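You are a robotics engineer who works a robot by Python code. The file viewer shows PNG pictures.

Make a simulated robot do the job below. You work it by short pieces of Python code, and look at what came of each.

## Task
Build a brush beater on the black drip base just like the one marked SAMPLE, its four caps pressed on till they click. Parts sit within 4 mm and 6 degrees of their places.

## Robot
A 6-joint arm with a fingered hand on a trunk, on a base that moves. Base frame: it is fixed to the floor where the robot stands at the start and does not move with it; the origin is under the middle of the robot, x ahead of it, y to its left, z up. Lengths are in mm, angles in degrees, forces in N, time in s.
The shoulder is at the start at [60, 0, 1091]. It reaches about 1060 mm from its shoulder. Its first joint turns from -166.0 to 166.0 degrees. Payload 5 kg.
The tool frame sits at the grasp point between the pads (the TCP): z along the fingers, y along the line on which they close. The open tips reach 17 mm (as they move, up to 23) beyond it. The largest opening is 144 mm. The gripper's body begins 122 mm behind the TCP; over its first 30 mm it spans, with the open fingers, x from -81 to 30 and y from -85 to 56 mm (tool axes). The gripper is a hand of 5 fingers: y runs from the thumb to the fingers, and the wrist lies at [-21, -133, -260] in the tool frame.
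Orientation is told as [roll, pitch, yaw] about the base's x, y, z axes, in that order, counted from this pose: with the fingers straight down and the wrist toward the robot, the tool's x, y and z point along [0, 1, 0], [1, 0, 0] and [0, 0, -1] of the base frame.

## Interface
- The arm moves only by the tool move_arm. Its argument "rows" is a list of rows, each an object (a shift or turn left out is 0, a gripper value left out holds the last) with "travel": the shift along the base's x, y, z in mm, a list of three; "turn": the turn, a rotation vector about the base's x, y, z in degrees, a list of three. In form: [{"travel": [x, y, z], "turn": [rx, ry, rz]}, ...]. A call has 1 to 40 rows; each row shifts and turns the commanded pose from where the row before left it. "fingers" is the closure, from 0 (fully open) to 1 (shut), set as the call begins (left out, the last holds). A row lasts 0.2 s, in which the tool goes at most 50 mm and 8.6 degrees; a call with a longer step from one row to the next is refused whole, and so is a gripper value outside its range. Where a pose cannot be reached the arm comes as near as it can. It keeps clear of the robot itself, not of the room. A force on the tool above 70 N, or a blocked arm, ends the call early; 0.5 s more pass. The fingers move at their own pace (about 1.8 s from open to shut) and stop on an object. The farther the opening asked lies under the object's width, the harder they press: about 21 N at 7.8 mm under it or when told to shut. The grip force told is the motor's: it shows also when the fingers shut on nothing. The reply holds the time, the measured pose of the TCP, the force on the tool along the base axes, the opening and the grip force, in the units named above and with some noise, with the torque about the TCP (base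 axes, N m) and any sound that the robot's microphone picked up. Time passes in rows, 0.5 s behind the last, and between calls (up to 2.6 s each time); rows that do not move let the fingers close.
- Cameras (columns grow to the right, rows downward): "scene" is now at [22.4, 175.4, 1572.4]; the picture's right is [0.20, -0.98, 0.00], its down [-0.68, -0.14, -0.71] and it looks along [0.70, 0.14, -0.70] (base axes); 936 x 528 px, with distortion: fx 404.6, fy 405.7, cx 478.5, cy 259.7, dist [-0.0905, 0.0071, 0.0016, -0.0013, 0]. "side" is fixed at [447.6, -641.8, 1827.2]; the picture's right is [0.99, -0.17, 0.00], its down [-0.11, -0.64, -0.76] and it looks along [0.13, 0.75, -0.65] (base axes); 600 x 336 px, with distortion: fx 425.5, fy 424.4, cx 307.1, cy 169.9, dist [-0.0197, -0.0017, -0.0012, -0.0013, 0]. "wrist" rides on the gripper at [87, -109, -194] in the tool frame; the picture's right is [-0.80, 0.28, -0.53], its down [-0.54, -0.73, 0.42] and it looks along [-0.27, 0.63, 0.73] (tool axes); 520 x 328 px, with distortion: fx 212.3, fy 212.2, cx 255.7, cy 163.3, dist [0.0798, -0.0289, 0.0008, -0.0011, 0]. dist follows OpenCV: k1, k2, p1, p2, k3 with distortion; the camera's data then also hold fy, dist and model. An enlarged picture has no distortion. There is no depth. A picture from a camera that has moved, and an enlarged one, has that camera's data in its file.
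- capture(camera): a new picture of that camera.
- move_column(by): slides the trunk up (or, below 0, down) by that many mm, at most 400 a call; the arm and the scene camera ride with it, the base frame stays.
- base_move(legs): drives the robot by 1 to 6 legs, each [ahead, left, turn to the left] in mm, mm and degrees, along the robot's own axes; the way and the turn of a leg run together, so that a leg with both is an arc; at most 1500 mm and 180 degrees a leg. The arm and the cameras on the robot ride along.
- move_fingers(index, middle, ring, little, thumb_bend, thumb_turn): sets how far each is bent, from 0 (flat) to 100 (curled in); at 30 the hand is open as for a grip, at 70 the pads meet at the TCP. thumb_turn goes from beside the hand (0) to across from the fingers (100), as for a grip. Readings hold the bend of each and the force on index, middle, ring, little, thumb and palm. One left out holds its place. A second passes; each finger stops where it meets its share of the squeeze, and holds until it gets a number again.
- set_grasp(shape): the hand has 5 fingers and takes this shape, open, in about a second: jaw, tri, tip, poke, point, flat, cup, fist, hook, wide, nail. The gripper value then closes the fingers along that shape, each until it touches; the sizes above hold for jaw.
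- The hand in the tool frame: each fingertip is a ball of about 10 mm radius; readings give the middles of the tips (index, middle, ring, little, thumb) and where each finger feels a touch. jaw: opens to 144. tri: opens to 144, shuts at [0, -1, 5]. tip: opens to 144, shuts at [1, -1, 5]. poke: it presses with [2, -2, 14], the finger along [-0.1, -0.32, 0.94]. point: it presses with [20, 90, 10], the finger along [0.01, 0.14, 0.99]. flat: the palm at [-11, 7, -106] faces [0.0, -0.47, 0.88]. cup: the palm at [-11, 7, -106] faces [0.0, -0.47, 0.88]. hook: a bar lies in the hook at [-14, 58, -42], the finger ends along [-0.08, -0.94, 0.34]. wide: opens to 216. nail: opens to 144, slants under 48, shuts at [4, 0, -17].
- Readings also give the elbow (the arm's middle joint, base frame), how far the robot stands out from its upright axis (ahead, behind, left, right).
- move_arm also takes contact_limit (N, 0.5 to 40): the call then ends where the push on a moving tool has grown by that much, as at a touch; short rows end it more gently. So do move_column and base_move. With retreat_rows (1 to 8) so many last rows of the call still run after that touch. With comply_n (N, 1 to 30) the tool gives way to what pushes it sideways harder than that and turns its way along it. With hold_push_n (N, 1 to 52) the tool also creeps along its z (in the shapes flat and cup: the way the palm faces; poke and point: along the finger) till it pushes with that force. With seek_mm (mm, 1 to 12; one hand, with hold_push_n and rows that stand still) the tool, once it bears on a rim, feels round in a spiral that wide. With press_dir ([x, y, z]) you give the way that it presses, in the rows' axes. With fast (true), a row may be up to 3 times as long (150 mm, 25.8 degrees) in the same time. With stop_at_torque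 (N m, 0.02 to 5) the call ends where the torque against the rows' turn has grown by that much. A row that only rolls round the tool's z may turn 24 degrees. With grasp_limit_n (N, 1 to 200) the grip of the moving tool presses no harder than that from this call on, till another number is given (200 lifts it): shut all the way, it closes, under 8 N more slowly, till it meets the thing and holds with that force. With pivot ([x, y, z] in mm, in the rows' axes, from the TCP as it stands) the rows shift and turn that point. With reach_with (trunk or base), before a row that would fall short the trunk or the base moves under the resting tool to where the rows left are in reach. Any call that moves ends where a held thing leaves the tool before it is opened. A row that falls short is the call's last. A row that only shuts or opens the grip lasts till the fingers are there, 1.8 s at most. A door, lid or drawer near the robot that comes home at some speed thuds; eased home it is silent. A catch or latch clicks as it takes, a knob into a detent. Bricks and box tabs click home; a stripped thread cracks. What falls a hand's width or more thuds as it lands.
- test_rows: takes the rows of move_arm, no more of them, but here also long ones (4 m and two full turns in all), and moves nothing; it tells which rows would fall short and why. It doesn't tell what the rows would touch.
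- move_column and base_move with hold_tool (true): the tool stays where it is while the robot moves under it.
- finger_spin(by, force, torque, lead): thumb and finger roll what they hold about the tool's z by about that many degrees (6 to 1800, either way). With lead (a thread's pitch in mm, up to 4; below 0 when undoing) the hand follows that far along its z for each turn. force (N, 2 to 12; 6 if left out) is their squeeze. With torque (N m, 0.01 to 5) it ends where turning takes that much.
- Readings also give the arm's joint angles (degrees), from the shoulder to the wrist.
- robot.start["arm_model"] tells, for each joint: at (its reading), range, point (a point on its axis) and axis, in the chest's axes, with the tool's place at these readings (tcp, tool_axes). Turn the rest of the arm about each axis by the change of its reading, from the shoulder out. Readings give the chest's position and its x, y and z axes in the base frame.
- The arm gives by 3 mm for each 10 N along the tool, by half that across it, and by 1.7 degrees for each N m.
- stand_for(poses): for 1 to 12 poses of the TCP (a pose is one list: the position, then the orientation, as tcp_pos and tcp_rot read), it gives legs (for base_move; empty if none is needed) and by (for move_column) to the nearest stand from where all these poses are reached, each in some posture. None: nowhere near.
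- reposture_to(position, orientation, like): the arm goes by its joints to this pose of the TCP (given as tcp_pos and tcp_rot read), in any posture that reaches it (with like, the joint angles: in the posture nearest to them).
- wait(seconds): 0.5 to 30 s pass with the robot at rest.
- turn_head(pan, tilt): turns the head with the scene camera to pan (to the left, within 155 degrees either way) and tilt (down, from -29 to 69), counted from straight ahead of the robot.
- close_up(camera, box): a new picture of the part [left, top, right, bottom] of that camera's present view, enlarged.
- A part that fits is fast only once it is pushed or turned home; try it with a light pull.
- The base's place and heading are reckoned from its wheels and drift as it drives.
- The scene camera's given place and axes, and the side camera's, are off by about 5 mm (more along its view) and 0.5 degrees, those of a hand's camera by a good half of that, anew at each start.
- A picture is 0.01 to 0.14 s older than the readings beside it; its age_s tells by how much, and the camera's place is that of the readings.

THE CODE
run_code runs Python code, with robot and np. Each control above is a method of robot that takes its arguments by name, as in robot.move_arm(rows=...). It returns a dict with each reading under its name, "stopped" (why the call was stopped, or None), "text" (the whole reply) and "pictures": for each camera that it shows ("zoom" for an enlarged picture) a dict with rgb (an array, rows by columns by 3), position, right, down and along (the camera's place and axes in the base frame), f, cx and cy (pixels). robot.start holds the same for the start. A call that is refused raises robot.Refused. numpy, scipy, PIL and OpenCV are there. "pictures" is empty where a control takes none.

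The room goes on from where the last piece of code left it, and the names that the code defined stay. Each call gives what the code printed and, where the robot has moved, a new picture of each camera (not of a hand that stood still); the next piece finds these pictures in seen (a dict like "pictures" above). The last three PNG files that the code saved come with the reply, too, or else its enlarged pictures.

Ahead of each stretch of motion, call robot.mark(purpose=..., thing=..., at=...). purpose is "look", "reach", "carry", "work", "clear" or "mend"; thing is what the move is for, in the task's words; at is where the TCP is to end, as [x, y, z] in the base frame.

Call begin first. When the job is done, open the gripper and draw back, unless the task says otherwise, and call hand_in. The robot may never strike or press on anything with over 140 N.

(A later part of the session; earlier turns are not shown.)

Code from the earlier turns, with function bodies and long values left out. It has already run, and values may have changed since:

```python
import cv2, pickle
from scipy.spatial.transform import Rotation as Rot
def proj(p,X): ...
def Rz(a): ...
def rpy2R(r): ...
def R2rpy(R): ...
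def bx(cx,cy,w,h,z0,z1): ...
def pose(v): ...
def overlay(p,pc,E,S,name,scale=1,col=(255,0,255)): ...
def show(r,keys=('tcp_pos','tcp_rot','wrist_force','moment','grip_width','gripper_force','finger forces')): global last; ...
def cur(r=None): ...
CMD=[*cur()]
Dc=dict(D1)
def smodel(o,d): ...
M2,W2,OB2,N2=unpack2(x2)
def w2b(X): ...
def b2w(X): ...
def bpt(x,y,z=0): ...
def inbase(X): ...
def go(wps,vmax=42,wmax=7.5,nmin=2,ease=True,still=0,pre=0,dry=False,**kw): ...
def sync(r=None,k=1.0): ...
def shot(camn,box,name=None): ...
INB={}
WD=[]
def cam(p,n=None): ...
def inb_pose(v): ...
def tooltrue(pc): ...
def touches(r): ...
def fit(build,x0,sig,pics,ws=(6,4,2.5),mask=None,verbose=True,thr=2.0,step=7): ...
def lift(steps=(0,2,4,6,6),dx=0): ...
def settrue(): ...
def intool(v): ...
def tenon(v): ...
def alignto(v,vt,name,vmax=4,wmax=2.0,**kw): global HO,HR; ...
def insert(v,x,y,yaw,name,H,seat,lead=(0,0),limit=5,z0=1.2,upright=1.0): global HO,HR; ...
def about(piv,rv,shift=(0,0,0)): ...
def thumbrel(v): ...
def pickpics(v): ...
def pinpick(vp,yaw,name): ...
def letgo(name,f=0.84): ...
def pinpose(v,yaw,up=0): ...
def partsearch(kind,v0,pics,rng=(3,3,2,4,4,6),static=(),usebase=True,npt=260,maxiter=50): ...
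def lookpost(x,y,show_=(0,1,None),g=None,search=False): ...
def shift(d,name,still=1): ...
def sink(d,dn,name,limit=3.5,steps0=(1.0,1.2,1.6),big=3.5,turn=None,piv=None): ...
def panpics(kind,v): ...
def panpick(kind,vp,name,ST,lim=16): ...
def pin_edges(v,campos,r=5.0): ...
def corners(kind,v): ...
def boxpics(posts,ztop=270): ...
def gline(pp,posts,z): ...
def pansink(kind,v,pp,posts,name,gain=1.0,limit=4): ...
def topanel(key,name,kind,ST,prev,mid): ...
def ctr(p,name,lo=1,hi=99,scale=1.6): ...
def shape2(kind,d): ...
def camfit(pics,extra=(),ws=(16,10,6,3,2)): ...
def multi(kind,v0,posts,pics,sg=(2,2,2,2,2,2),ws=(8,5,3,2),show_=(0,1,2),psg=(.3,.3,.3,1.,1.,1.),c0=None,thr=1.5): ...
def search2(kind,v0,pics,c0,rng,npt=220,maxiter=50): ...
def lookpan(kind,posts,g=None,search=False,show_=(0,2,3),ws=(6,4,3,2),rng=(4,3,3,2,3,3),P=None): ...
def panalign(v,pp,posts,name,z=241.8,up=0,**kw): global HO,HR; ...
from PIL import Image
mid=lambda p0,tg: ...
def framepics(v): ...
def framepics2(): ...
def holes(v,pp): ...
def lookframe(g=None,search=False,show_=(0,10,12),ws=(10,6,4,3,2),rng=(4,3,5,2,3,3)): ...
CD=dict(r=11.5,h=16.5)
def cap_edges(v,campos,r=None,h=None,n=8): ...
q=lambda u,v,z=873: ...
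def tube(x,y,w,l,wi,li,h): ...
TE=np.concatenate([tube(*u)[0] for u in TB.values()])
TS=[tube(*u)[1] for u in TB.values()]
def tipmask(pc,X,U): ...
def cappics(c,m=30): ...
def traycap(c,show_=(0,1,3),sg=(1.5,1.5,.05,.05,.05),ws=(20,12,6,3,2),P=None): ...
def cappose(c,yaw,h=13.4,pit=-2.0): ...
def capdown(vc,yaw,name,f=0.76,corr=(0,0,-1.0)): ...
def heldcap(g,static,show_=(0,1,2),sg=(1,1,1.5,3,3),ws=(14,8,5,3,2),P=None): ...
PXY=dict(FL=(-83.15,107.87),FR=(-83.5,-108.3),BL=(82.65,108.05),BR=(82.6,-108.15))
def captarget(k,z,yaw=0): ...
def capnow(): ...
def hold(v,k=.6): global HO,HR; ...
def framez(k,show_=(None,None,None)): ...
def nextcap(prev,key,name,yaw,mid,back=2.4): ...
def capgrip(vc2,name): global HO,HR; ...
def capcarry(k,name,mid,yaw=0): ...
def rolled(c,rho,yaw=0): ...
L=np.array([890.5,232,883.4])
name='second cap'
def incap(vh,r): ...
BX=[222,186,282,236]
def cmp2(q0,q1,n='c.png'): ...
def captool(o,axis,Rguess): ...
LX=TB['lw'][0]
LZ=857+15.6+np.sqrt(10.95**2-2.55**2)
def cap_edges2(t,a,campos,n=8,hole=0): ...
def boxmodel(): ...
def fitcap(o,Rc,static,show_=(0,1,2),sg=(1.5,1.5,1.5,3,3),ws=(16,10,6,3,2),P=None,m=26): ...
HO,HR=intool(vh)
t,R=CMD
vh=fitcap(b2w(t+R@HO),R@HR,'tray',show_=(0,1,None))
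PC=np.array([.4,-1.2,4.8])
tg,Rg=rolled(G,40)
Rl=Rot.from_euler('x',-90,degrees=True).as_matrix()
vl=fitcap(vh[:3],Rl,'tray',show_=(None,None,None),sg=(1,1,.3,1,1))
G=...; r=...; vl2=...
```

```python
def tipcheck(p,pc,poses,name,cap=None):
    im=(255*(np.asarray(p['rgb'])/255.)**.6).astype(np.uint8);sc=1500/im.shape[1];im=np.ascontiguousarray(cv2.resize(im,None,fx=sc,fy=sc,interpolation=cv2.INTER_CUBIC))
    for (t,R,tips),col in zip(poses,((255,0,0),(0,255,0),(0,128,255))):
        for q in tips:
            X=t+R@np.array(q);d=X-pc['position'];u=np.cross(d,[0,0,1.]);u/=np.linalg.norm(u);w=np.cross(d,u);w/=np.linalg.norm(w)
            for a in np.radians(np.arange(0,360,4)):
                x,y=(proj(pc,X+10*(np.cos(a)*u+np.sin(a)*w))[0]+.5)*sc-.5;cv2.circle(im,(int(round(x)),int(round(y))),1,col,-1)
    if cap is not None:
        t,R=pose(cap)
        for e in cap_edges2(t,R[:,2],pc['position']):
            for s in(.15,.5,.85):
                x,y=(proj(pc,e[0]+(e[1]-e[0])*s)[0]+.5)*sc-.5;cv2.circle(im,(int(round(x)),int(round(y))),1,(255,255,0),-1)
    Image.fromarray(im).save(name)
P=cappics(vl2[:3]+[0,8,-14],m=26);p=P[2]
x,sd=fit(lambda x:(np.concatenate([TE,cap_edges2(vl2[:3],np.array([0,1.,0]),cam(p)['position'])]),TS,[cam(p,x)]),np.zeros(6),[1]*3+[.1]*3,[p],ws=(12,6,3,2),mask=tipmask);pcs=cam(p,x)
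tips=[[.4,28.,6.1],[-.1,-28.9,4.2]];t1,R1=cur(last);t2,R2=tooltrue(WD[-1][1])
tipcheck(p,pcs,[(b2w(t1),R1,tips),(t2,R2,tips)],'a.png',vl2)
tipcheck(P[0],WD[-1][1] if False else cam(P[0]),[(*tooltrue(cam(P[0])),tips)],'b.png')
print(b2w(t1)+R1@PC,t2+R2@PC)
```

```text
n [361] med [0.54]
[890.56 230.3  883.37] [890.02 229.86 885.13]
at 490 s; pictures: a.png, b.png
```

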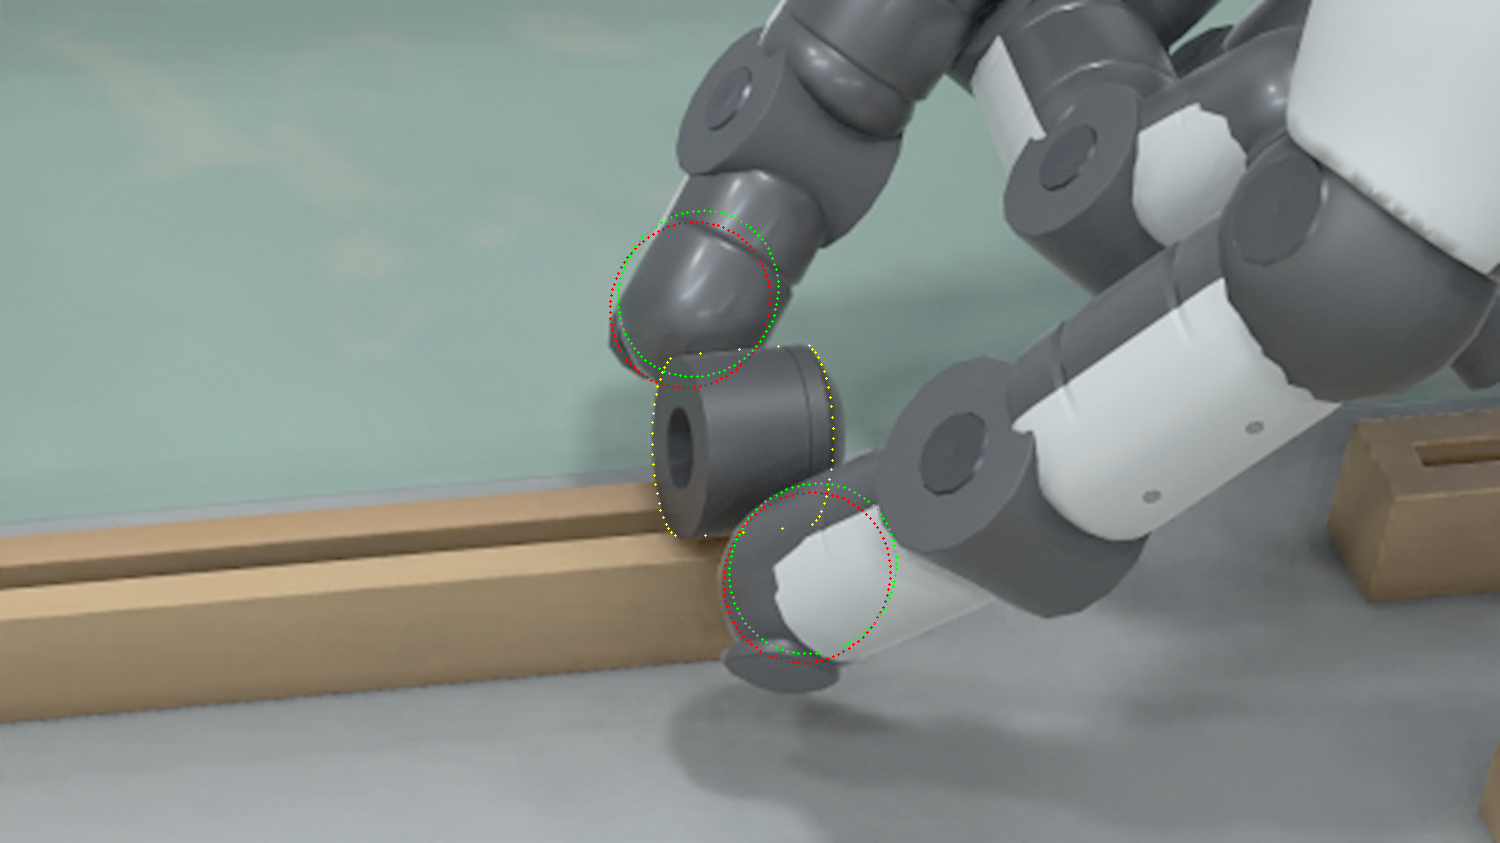

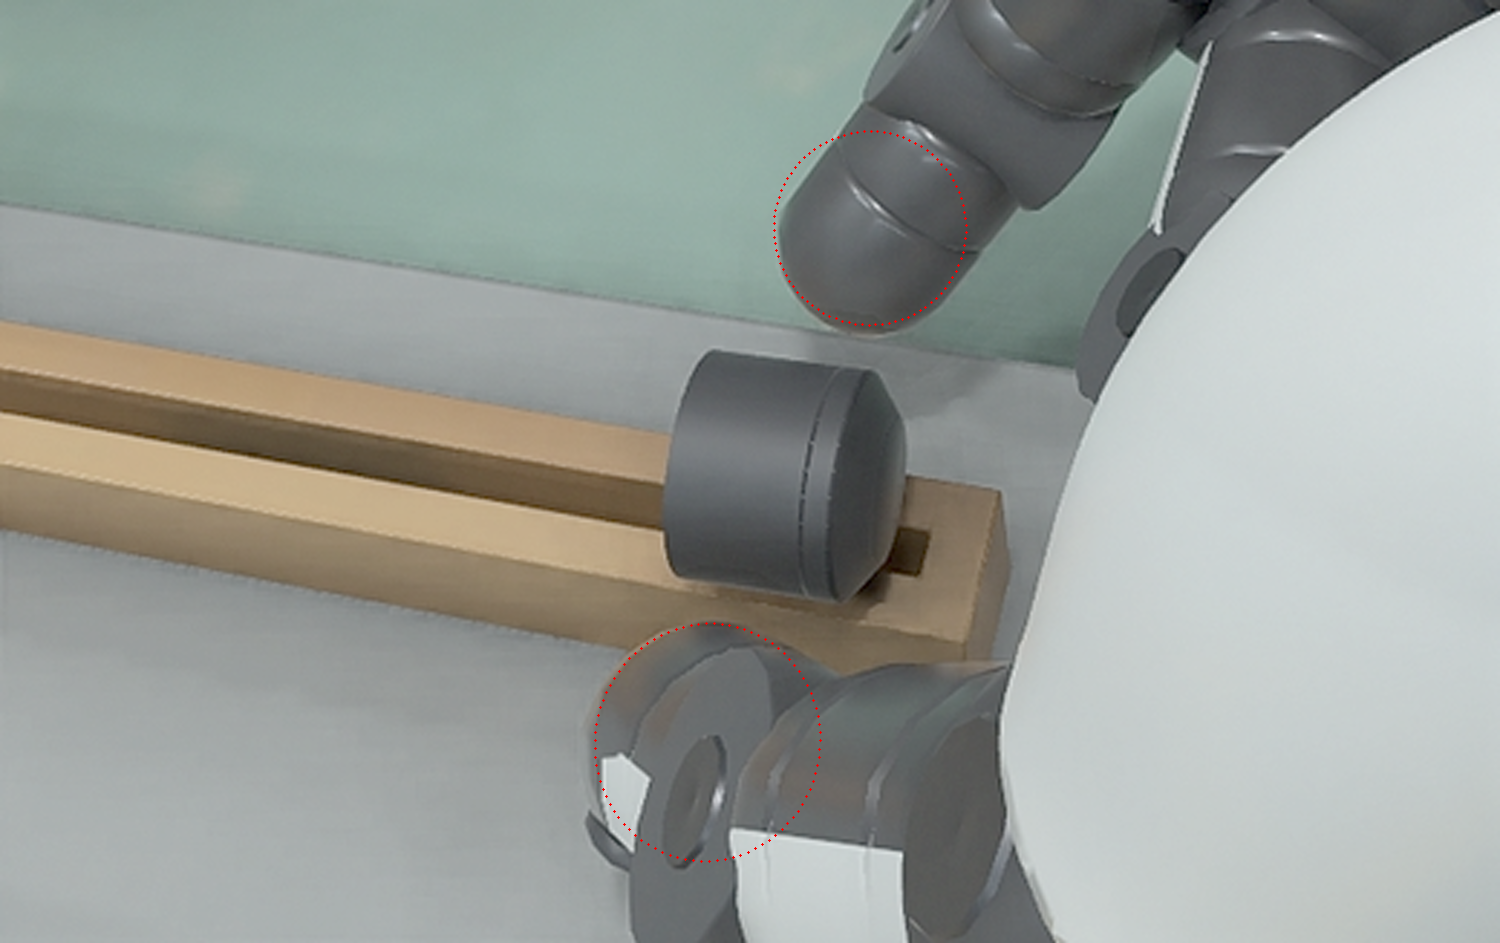

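```python
sync(last,1);t,R=CMD;HO=(vl2[:3]-b2w(t))@R;HR=R.T@Rl
robot.mark(purpose='mend',thing=name,at=(CMD[0]+[0,0,14]).tolist())
r=show(robot.move_arm(rows=[dict(travel=[0,0,0])],fingers=1,grasp_limit_n=9));print(r['fingertips'][0],r['fingertips'][4])
q0=shot('wrist',BX);tc=touches(r)
if tc and tc[0] is not None and tc[4] is not None:
    r=lift((2,4,5,3));q1=shot('wrist',BX)
    t,R=CMD;vh=fitcap(b2w(t+R@HO),R@HR,'tray',show_=(0,2,None));cmp2(q0,q1)
```

```text
t 491.8 stop: None tcp_pos=[896.5, 226.4, 886.9] tcp_rot=[40.3, -2.1, -2.2] wrist_force=[0.6, -0.6, -0.1] moment=[0.0, 0.01, 0.0] grip_width=17.3 gripper_force=9.3 finger forces=[8.1, 0.1, 0.0, 0.0, 8.1, 0.1]
   >> ['mean force: [-0.04, -0.09, -0.11]', 'touch: [[0.6, 8.4, 5.2], -, -, -, [0.3, -13.5, 3.7]]', "joints allow a turn about the tool's z of: [90.0, -50.0]"]
[1.1, 15.3, 4.2] [0.2, -21.6, 4.1]
t 493.0 stop: None tcp_pos=[896.3, 225.8, 901.0] tcp_rot=[40.3, -2.1, -2.2] wrist_force=[0.3, 0.5, 0.3] moment=[-0.02, 0.0, 0.0] grip_width=17.3 gripper_force=9.0 finger forces=[8.3, 0.1, 0.0, 0.0, 8.1, 0.0]
   >> ['touch: [[0.4, 9.1, 5.4], -, -, -, [0.1, -12.7, 4.3]]', "joints allow a turn about the tool's z of: [90.0, -50.0]"]
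[[0.8, 16.2, 5.7], [-12.4, -2.5, -83.4], [-35.1, -6.9, -92.0], [-52.3, -7.2, -101.5], [0.2, -21.6, 4.1]]
n [224, 0, 609, 368] med [0.15, None, 0.5, 0.32]
cap [889.32 223.04 897.29] axis [  0.4 100.   -2.5] sd [0.28 0.13 0.2  0.72 0.9 ] {'scene': array([ 1.46, -0.62, -0.58,  0.01,  0.03,  0.  ]), 'side': array([ 0.,  0., -0.,  0.,  0., -0.]), 'wrist': array([-2.01,  1.24, -0.26, -0.44, -0.32, -0.23])}
in cap: index [17.71 -2.07  6.59] thumb [-20.12  -1.37   6.57] middle [ 0.28 -1.79  6.38]
at 493 s; pictures: scene, wrist, side, a.png, b.png, c.png
```

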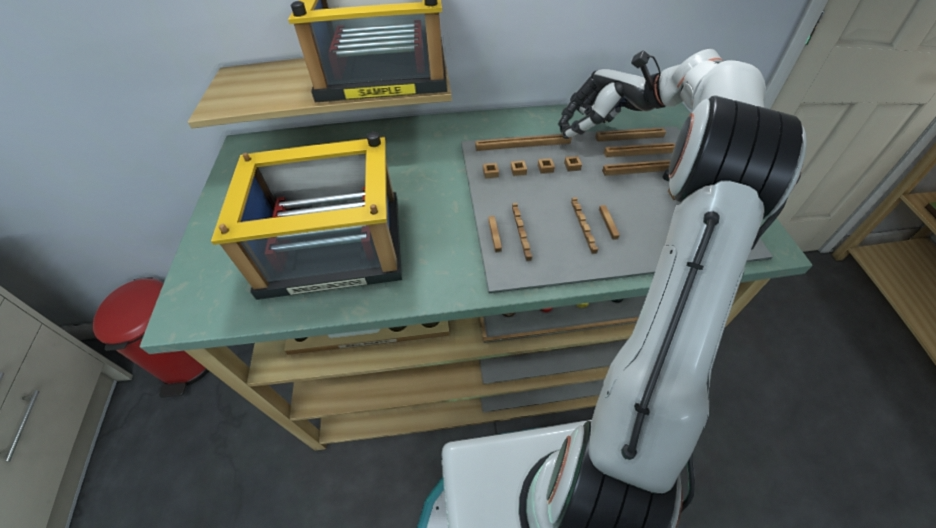

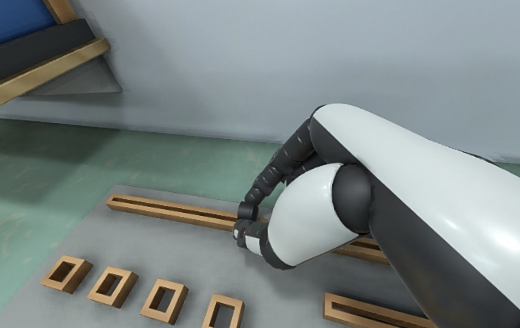

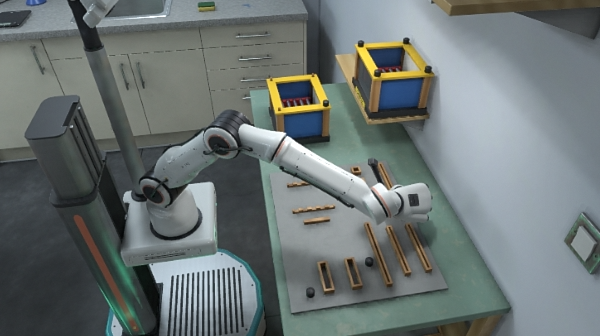

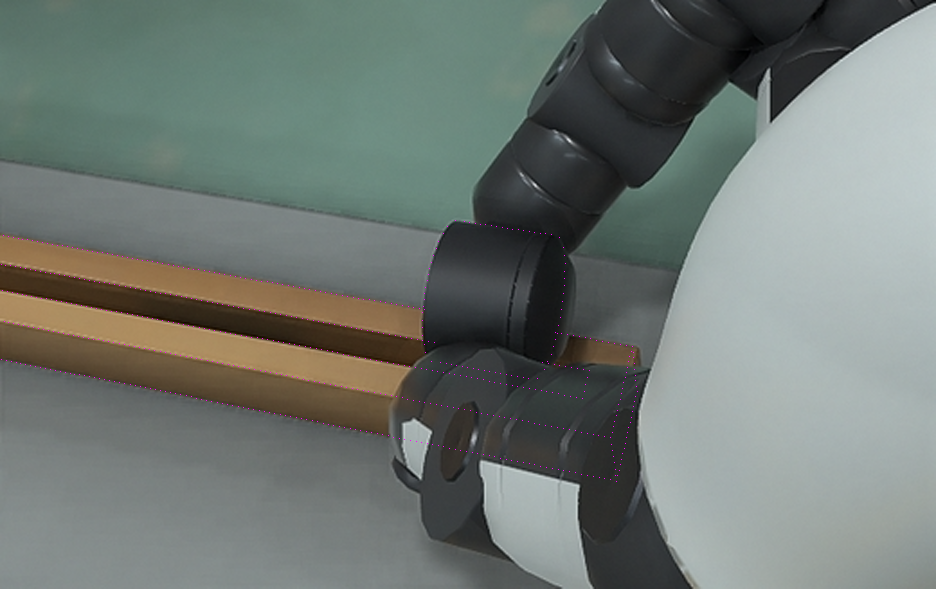

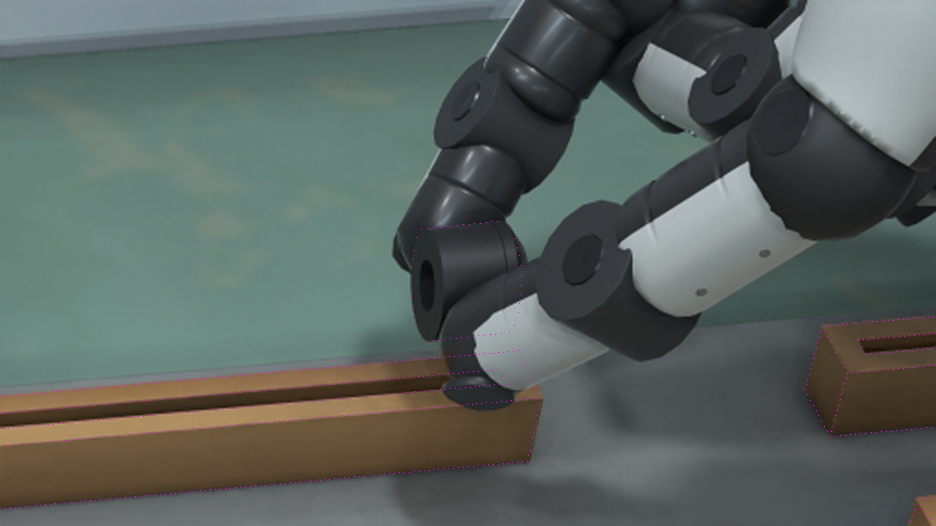

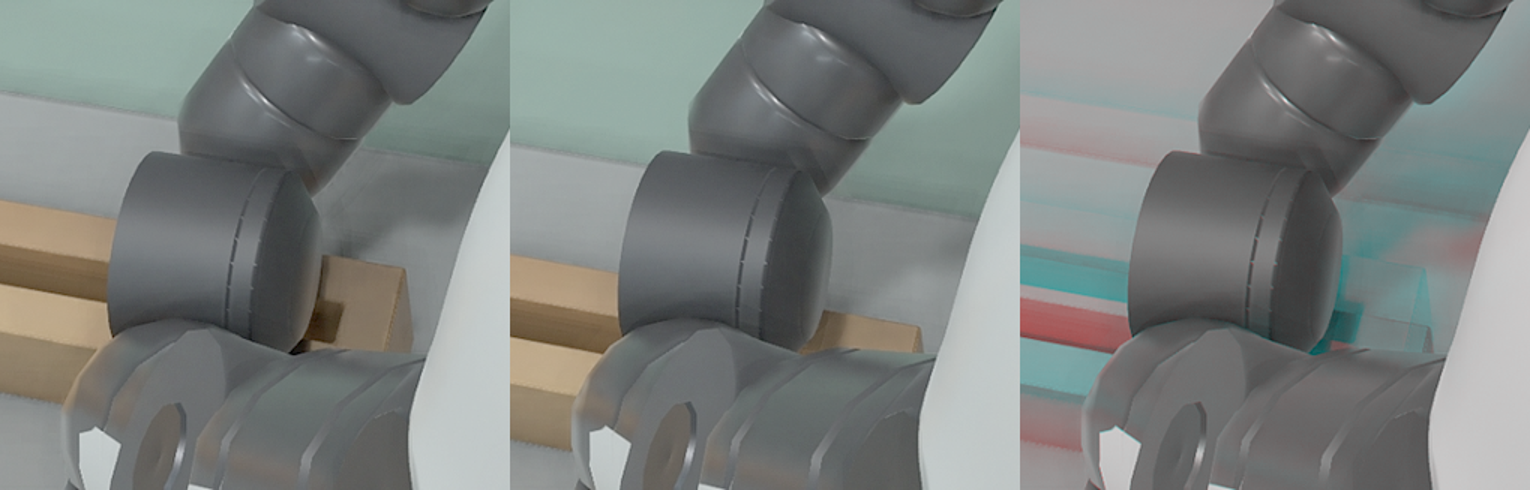

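```python
sync(last,1);t,R=CMD
# in-hand pose: from the fingertips (sideways) and the pictures (along the axis)
HR=R.T@Rl@Rot.from_rotvec(np.radians([-.7,0,0])).as_matrix();HO=np.array([.45,-2.6,4.85])-HR[:,2]*6.6
k='FR';tg,Rg=captool(bpt(*PXY[k],146+16.2),[0,0,-1.],rolled(L,-50)[1]);print(tg,R2rpy(Rg));p0=CMD[0].copy()
wps=[(p0+[-18,8,28],rolled(L,34)[1]),([760,330,1010],rolled(L,-2)[1]),([650,490,1062],rolled(L,-38)[1]),(tg+[14,-28,20],Rg),(tg+[1,-2,7],Rg),(tg,Rg)]
go(wps,vmax=28,wmax=6,still=1,dry=True)
robot.mark(purpose='carry',thing=name,at=tg.tolist())
r=go(wps,vmax=28,wmax=6,still=1);print(r['fingertips'][0],r['fingertips'][4],r['joint angles'])
q2=shot('wrist',BX)
t,R=CMD;vh=fitcap(b2w(t+R@HO),R@HR,'box',show_=(0,1,None),sg=(2,2,2,2,2),ws=(20,12,8,5,3,2));cmp2(q1,q2)
def mouth(v): t,R=pose(v);return inbase(t+16.2*R[:,2])
print('mouth rel to pin',mouth(vh)-np.r_[PXY[k],140.1])
```

```text
[ 576.74  625.2  1034.47] [-49.09  -2.23   2.26]
24 every row is in reach
fingertips at the last pose, as now bent (base frame): [[593.0, 622.0, 1031.0], [569.0, 680.0, 1098.0], [565.0, 672.0, 1121.0], [564.0, 667.0, 1139.0], [556.0, 622.0, 1031.0]]
t 498.8 stop: None tcp_pos=[576.6, 625.5, 1035.6] tcp_rot=[-49.0, -2.3, 2.4] wrist_force=[-0.5, 0.1, 0.9] moment=[0.0, -0.03, 0.0] grip_width=17.3 gripper_force=9.1 finger forces=[8.1, 0.0, 0.0, 0.0, 8.1, 0.1]
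   >> ['touch: [[1.2, 9.4, 4.8], -, -, -, [-0.2, -12.9, 3.6]]', "joints allow a turn about the tool's z of: [50.0, -130.0]"]
   cmd [ 576.74  625.2  1034.47] [-49.09  -2.23   2.26] err [-0.52 -0.03  1.46] [ 0.06 -0.04  0.14] rows 24
[0.8, 16.2, 5.7] [0.2, -21.6, 4.1] [-59.8, 6.5, 0.0, 98.9, -94.9, 112.5, 11.8]
n [473, 438, 0, 554] med [0.15, 0.31, None, 0.22]
cap [ 570.18  623.46 1037.87] axis [  -0.4    0.7 -100. ] sd [0.2  0.2  0.11 1.   1.03] {'scene': array([-0.,  0.,  0.,  0.,  0.,  0.]), 'side': array([ 0.15, -0.07, -0.1 , -0.  ,  0.01, -0.  ]), 'wrist': array([1.55, 0.41, 0.06, 0.06, 0.11, 0.06])}
in cap: index [18.76 -0.22  6.87] thumb [-19.08   0.41   6.92] middle [1.33 0.03 6.69]
mouth rel to pin [0.8  1.34 6.41]
at 499 s; pictures: scene, wrist, side, a.png, b.png, c.png
```

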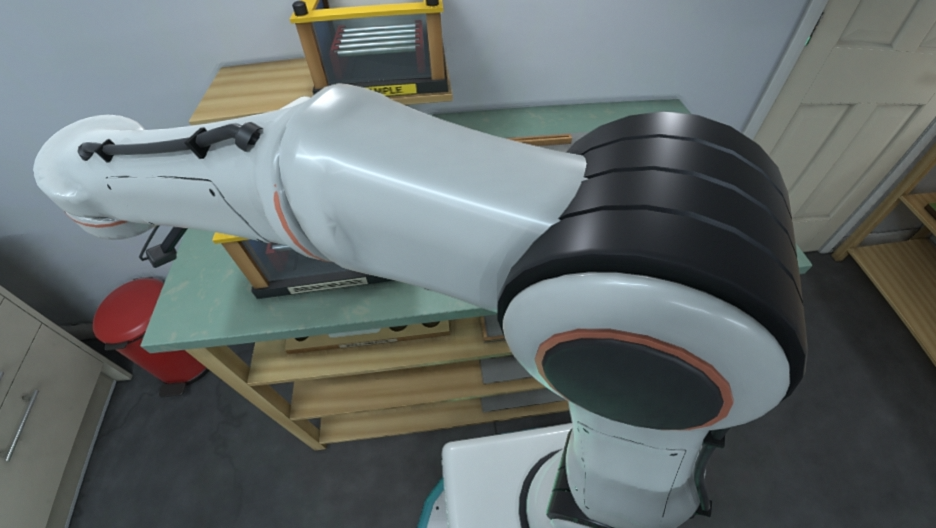

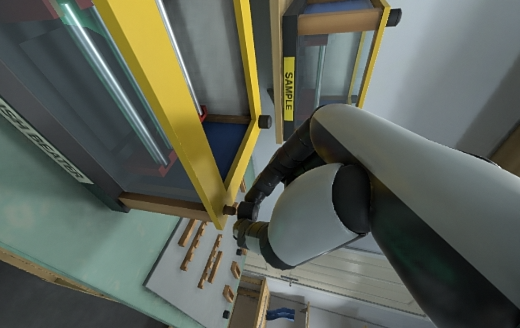

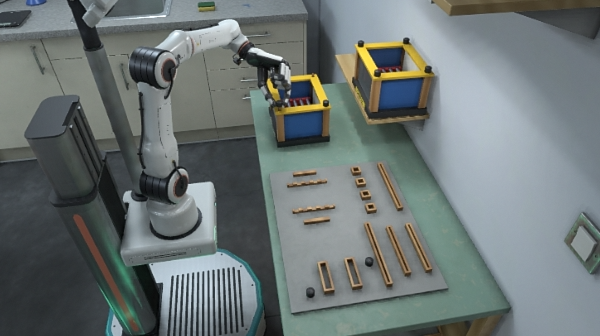

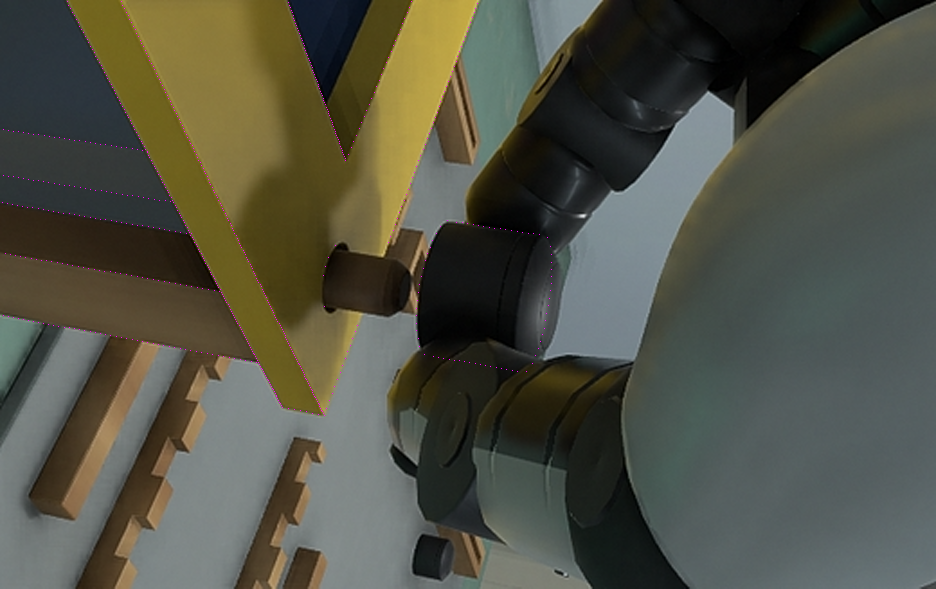

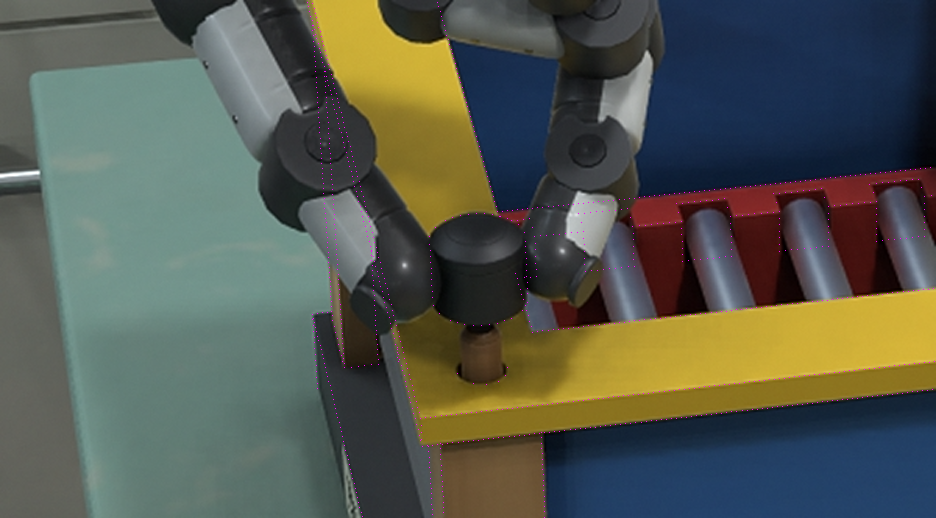

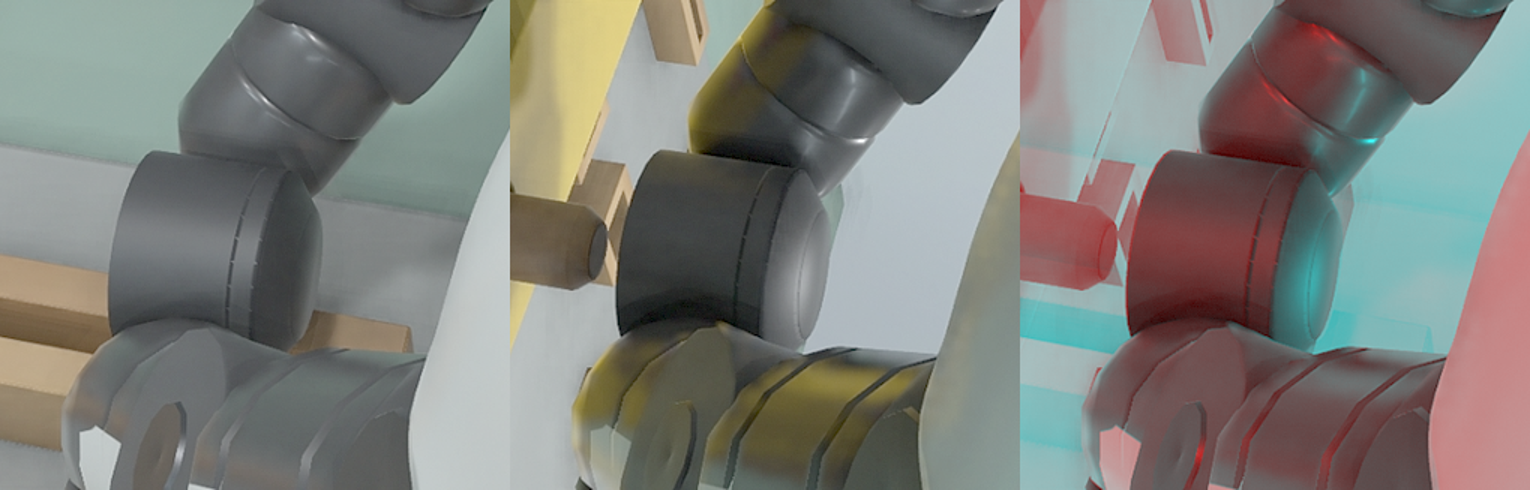

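```python
def cappin(v,k,show_=(0,1,None),P=None,ws=(10,6,3,2)):
    t0,Rc=pose(v);P=P or cappics(t0+Rc[:,2]*8-[0,0,14],m=26);cs=sorted({p['cam'] for p in P});Es,Ss=boxmodel()
    Rx=lambda x:Rc@Rot.from_rotvec(np.radians([x[3],x[4],0])).as_matrix()
    def pe(x,c):
        t=bpt(x[5],x[6],128);n=np.cross([0,0,1.],t-c);n/=np.linalg.norm(n);return np.array([[t+s*4.85*n+[0,0,1],t+s*4.85*n+[0,0,9]] for s in(-1,1)])
    def b(x):
        cams=[cam(p,x[7+6*cs.index(p['cam']):][:6]) for p in P];R=Rx(x)
        return [np.concatenate([Es,cap_edges2(x[:3],R[:,2],c['position']),pe(x,np.array(c['position']))]) for c in cams],Ss+[(x[:3],R,np.array([bx(0,0,19,19,0,16)],float))],cams
    csg=sum([([2]*3+[.2]*3) if c=='wrist' else (([.3]*3+[.03]*3) if c=='side' else ([1]*3+[.1]*3)) for c in cs],[])
    x,sd=fit(b,np.r_[t0,0,0,PXY[k],np.zeros(6*len(cs))],np.r_[1,1,1,2,2,.6,.6,csg],P,ws=ws,mask=tipmask,step=4,thr=1.5);E,S,cams=b(x);R=Rx(x);WD.append((P[0],cams[0]))
    for j,n in zip(show_,'abc'):
        if j is not None and j<len(P): overlay(P[j],cams[j],E[j],S,n+'.png',936/P[j]['rgb'].shape[1])
    v=np.r_[x[:3],Rot.from_matrix(R).as_euler('xyz',degrees=True)];m=inbase(x[:3]+(16.2*R[:,2] if R[2,2]<0 else 0));e=m-np.r_[x[5:7],128]
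    print('pin',x[5:7],'sd',sd[5:7],'axis',R[:,2]*100,'mouth rel to seat',e,'sd',sd[:3]);return v,e
vh,e=cappin(vh,k)
```

```text
n [581, 535, 0, 682] med [0.14, 0.32, None, 0.24]
pin [ -83.5 -108.3] sd [0.6 0.6] axis [  -0.66    0.59 -100.  ] mouth rel to seat [ 0.73  1.28 18.52] sd [0.31 0.24 0.13]
at 499 s; pictures: a.png, b.png
```

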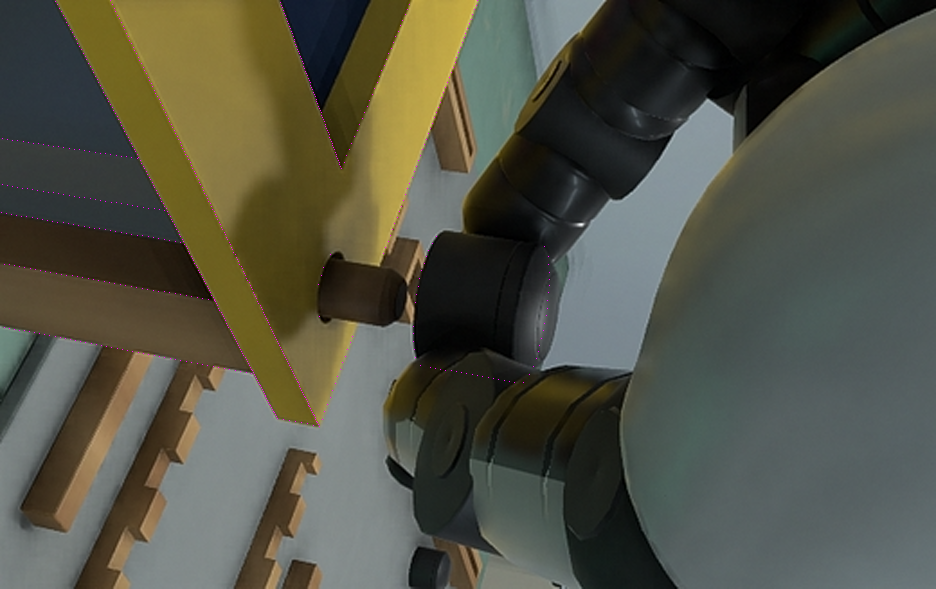

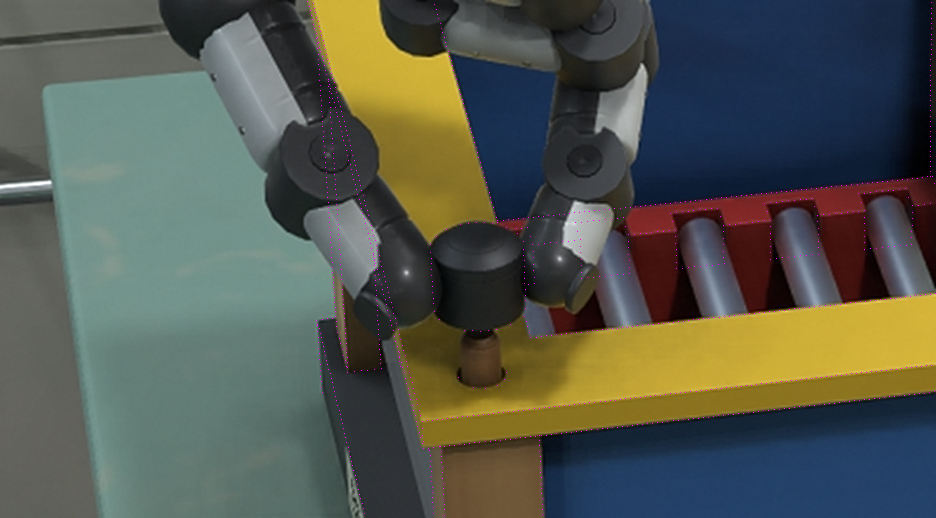

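```python
_bm=boxmodel
def boxmodel():
    st={k:(u[0],inb_pose(u[1])) for k,u in INB.items()};st['base']=OB2['base'];E,S=smodel(st,Dc)
    return E,[(t,R,s[:2]) if u[0]=='post' else (t,R,s) for (t,R,s),u in zip(S,st.values())]
vh,e=cappin(vh,k)
```

```text
n [601, 549, 0, 691] med [0.15, 0.32, None, 0.23]
pin [ -83.32 -108.44] sd [0.17 0.35] axis [ -0.83   0.61 -99.99] mouth rel to seat [ 0.53  1.44 18.5 ] sd [0.3  0.24 0.13]
at 499 s; pictures: a.png, b.png
```

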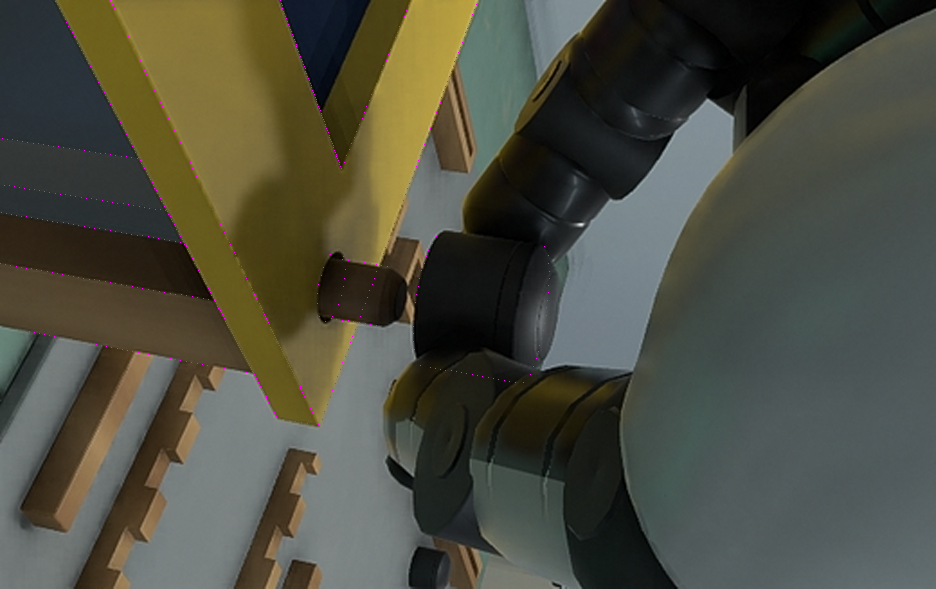

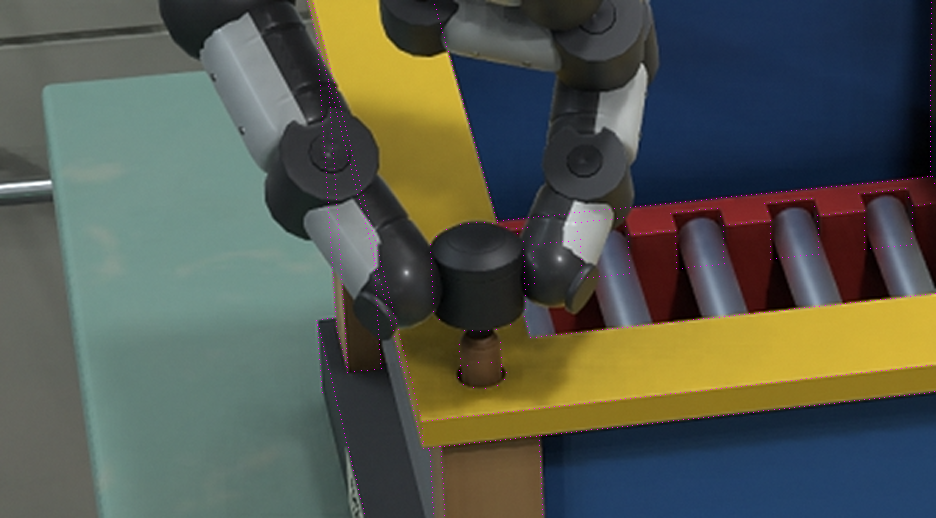

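```python
HO,HR=intool(vh)
r=sink([-e[0],-e[1]-.2,0],13.2,name,limit=4,steps0=(2.5,2.5,1.5,1.5),big=1.7)
t,R=CMD;vh=fitcap(b2w(t+R@HO),R@HR,'box',show_=(0,1,None),sg=(1.5,1.5,3,2,2),ws=(20,12,8,5,3,2));print('mouth rel to seat',mouth(vh)-np.r_[PXY[k],128])
```

```text
t 500.8 stop: None tcp_pos=[576.6, 624.3, 1022.3] tcp_rot=[-49.0, -2.2, 2.4] wrist_force=[-0.5, -0.3, 0.7] moment=[0.0, 0.01, -0.02] grip_width=15.0 gripper_force=9.3 finger forces=[7.2, 0.0, 0.0, 0.0, 8.1, 0.0]
   >> ['touch: [[0.7, 10.3, 5.6], -, -, -, [0.3, -11.7, 4.6]]', "joints allow a turn about the tool's z of: [50.0, -130.0]"]
sank 12.892531911234528 of 13.2 [1.5, 17.5, 5.6] [-0.7, -20.2, 4.4]
n [503, 414, 0, 566] med [0.16, 0.37, None, 0.19]
cap [ 570.63  621.84 1024.53] axis [   0.7   -2.  -100. ] sd [0.2  0.22 0.13 1.26 1.22] {'scene': array([-0.,  0., -0.,  0.,  0., -0.]), 'side': array([-0.23,  0.11, -0.01,  0.  ,  0.02, -0.01]), 'wrist': array([-0.85, -1.33,  1.15,  0.12, -0.07,  0.04])}
in cap: index [19.46 -0.81  7.82] thumb [-18.26   1.13   6.64] middle [0.74 0.01 7.09]
mouth rel to seat [ 1.37 -0.73  5.16]
at 501 s; pictures: scene, wrist, side, a.png, b.png
```

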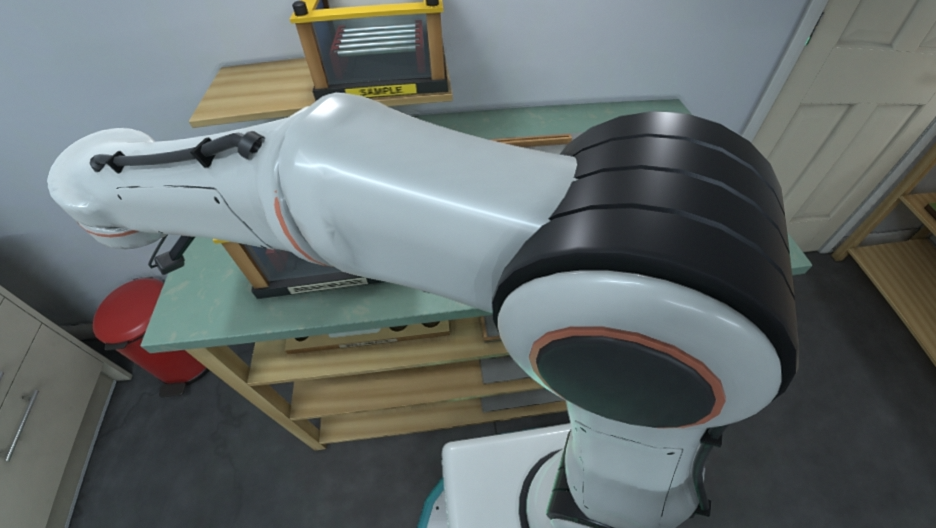

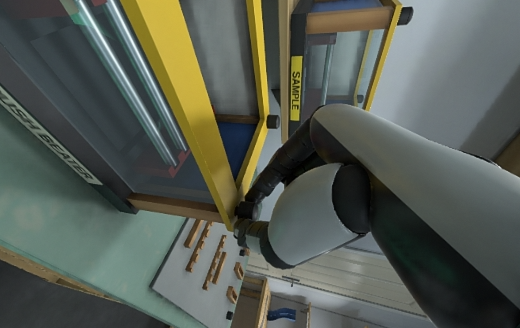

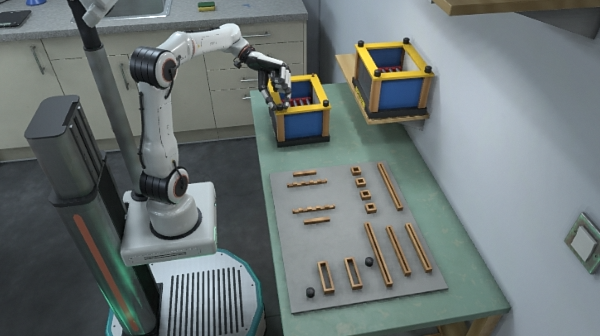

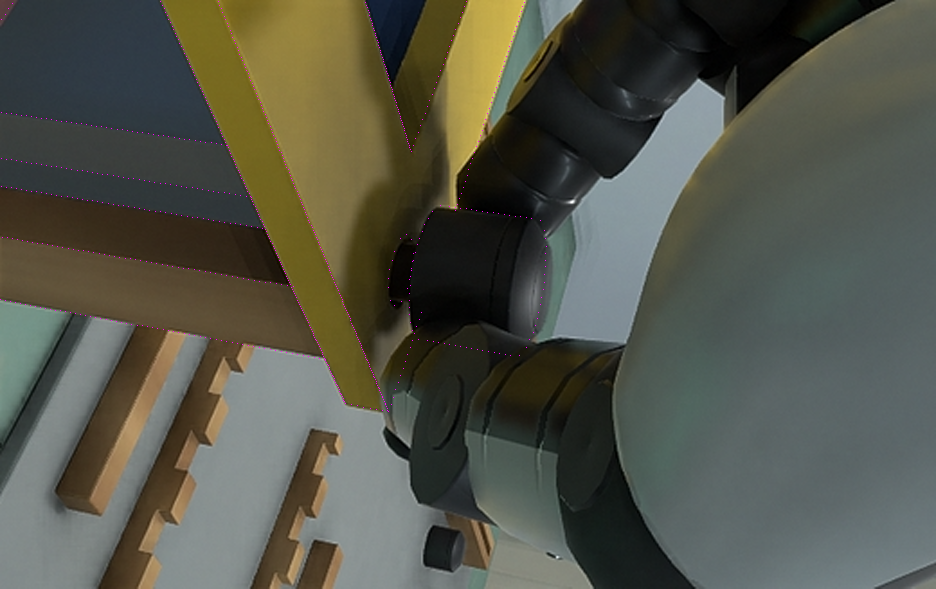

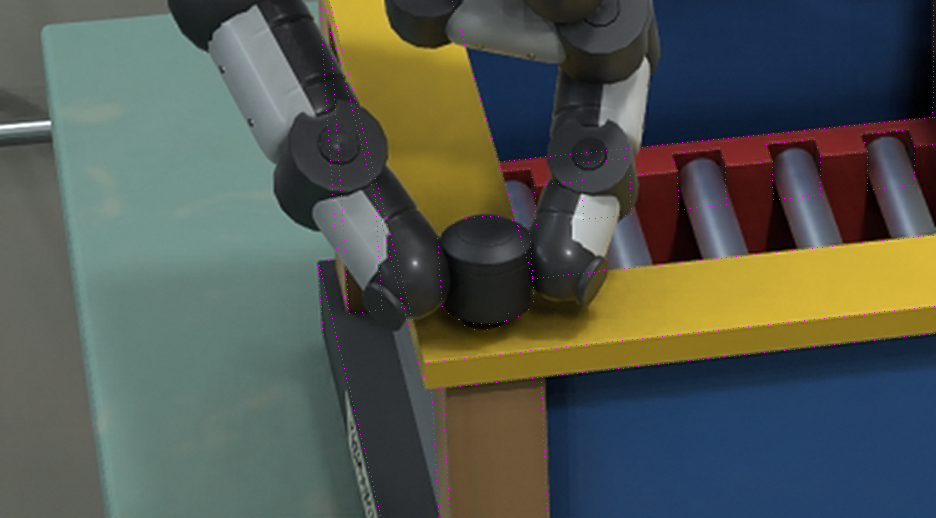

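```python
settrue();c0=b2w(CMD[0]+CMD[1]@PC);G=bpt(*PXY[k],128+15.0)+[.4,0,0]
def upright(c,pit=-2.5,yaw=0):
    R=Rz(yaw)@rpy2R([0,pit,0]);return w2b(np.array(c,float))-R@PC,R
robot.mark(purpose='reach',thing=name,at=upright(G)[0].tolist())
r=show(robot.move_arm(rows=[dict(travel=[0,0,0])],fingers=0.755));print(r['fingertips'][0],r['fingertips'][4])
wps=[rolled(c0+(G-c0)*s+[0,0,3.5*np.sin(np.pi*s)],-49*(1-s)) for s in np.linspace(0,1,6)[1:-1]]+[upright(G)]
r=go(wps,vmax=10,wmax=7,still=1);print(r['fingertips'][0],r['fingertips'][4])
vh=fitcap(bpt(*PXY[k],130),np.eye(3),'box',show_=(0,1,2),sg=(.5,.5,3,1,1),ws=(24,14,8,5,3,2));print('mouth rel to seat',inbase(vh[:3])-np.r_[PXY[k],128])
```

```text
t 502.3 stop: None tcp_pos=[576.9, 624.2, 1022.4] tcp_rot=[-49.0, -2.3, 2.4] wrist_force=[-0.2, 0.5, 0.4] moment=[0.02, 0.0, 0.03] grip_width=38.4 gripper_force=0.0 finger forces=[0.0, 0.1, 0.0, 0.0, 0.1, 0.0]
   >> ['mean force: [-0.34, 0.03, 0.2]', "joints allow a turn about the tool's z of: [50.0, -130.0]"]
[0.1, 28.6, 4.4] [0.1, -28.6, 4.5]
t 504.8 stop: None tcp_pos=[574.2, 619.8, 1024.7] tcp_rot=[-0.1, -2.6, -0.1] wrist_force=[-0.8, -1.2, -0.6] moment=[-0.01, 0.02, -0.02] grip_width=38.4 gripper_force=0.2 finger forces=[0.0, 0.0, 0.0, 0.0, 0.1, 0.1]
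   >> ["joints allow a turn about the tool's z of: [110.0, -140.0]"]
   cmd [ 575.8   621.33 1023.1 ] [ 0.  -2.5  0. ] err [-0.66 -1.12  0.9 ] [-0.11 -0.11 -0.12] rows 10
[0.1, 28.6, 4.4] [0.1, -28.6, 4.5]
n [443, 339, 301, 665] med [0.26, 0.41, 0.28, 0.24]
cap [ 570.05  621.93 1004.91] axis [  0.6  -0.3 100. ] sd [0.15 0.15 0.14 0.78 0.82] {'scene': array([ 2.18, -1.36,  4.42,  0.03,  0.44,  0.1 ]), 'side': array([ 0.  ,  0.05, -0.03, -0.  ,  0.  , -0.01]), 'wrist': array([ 0.25, -1.26,  1.22,  0.05,  0.05,  0.08])}
in cap: index [29.85 -0.13 16.39] thumb [-27.27  -0.07  13.4 ] middle [ 0.11  0.2  14.48]
mouth rel to seat [ 0.69 -0.3   1.75]
at 505 s; pictures: scene, wrist, side, a.png, b.png, c.png
```

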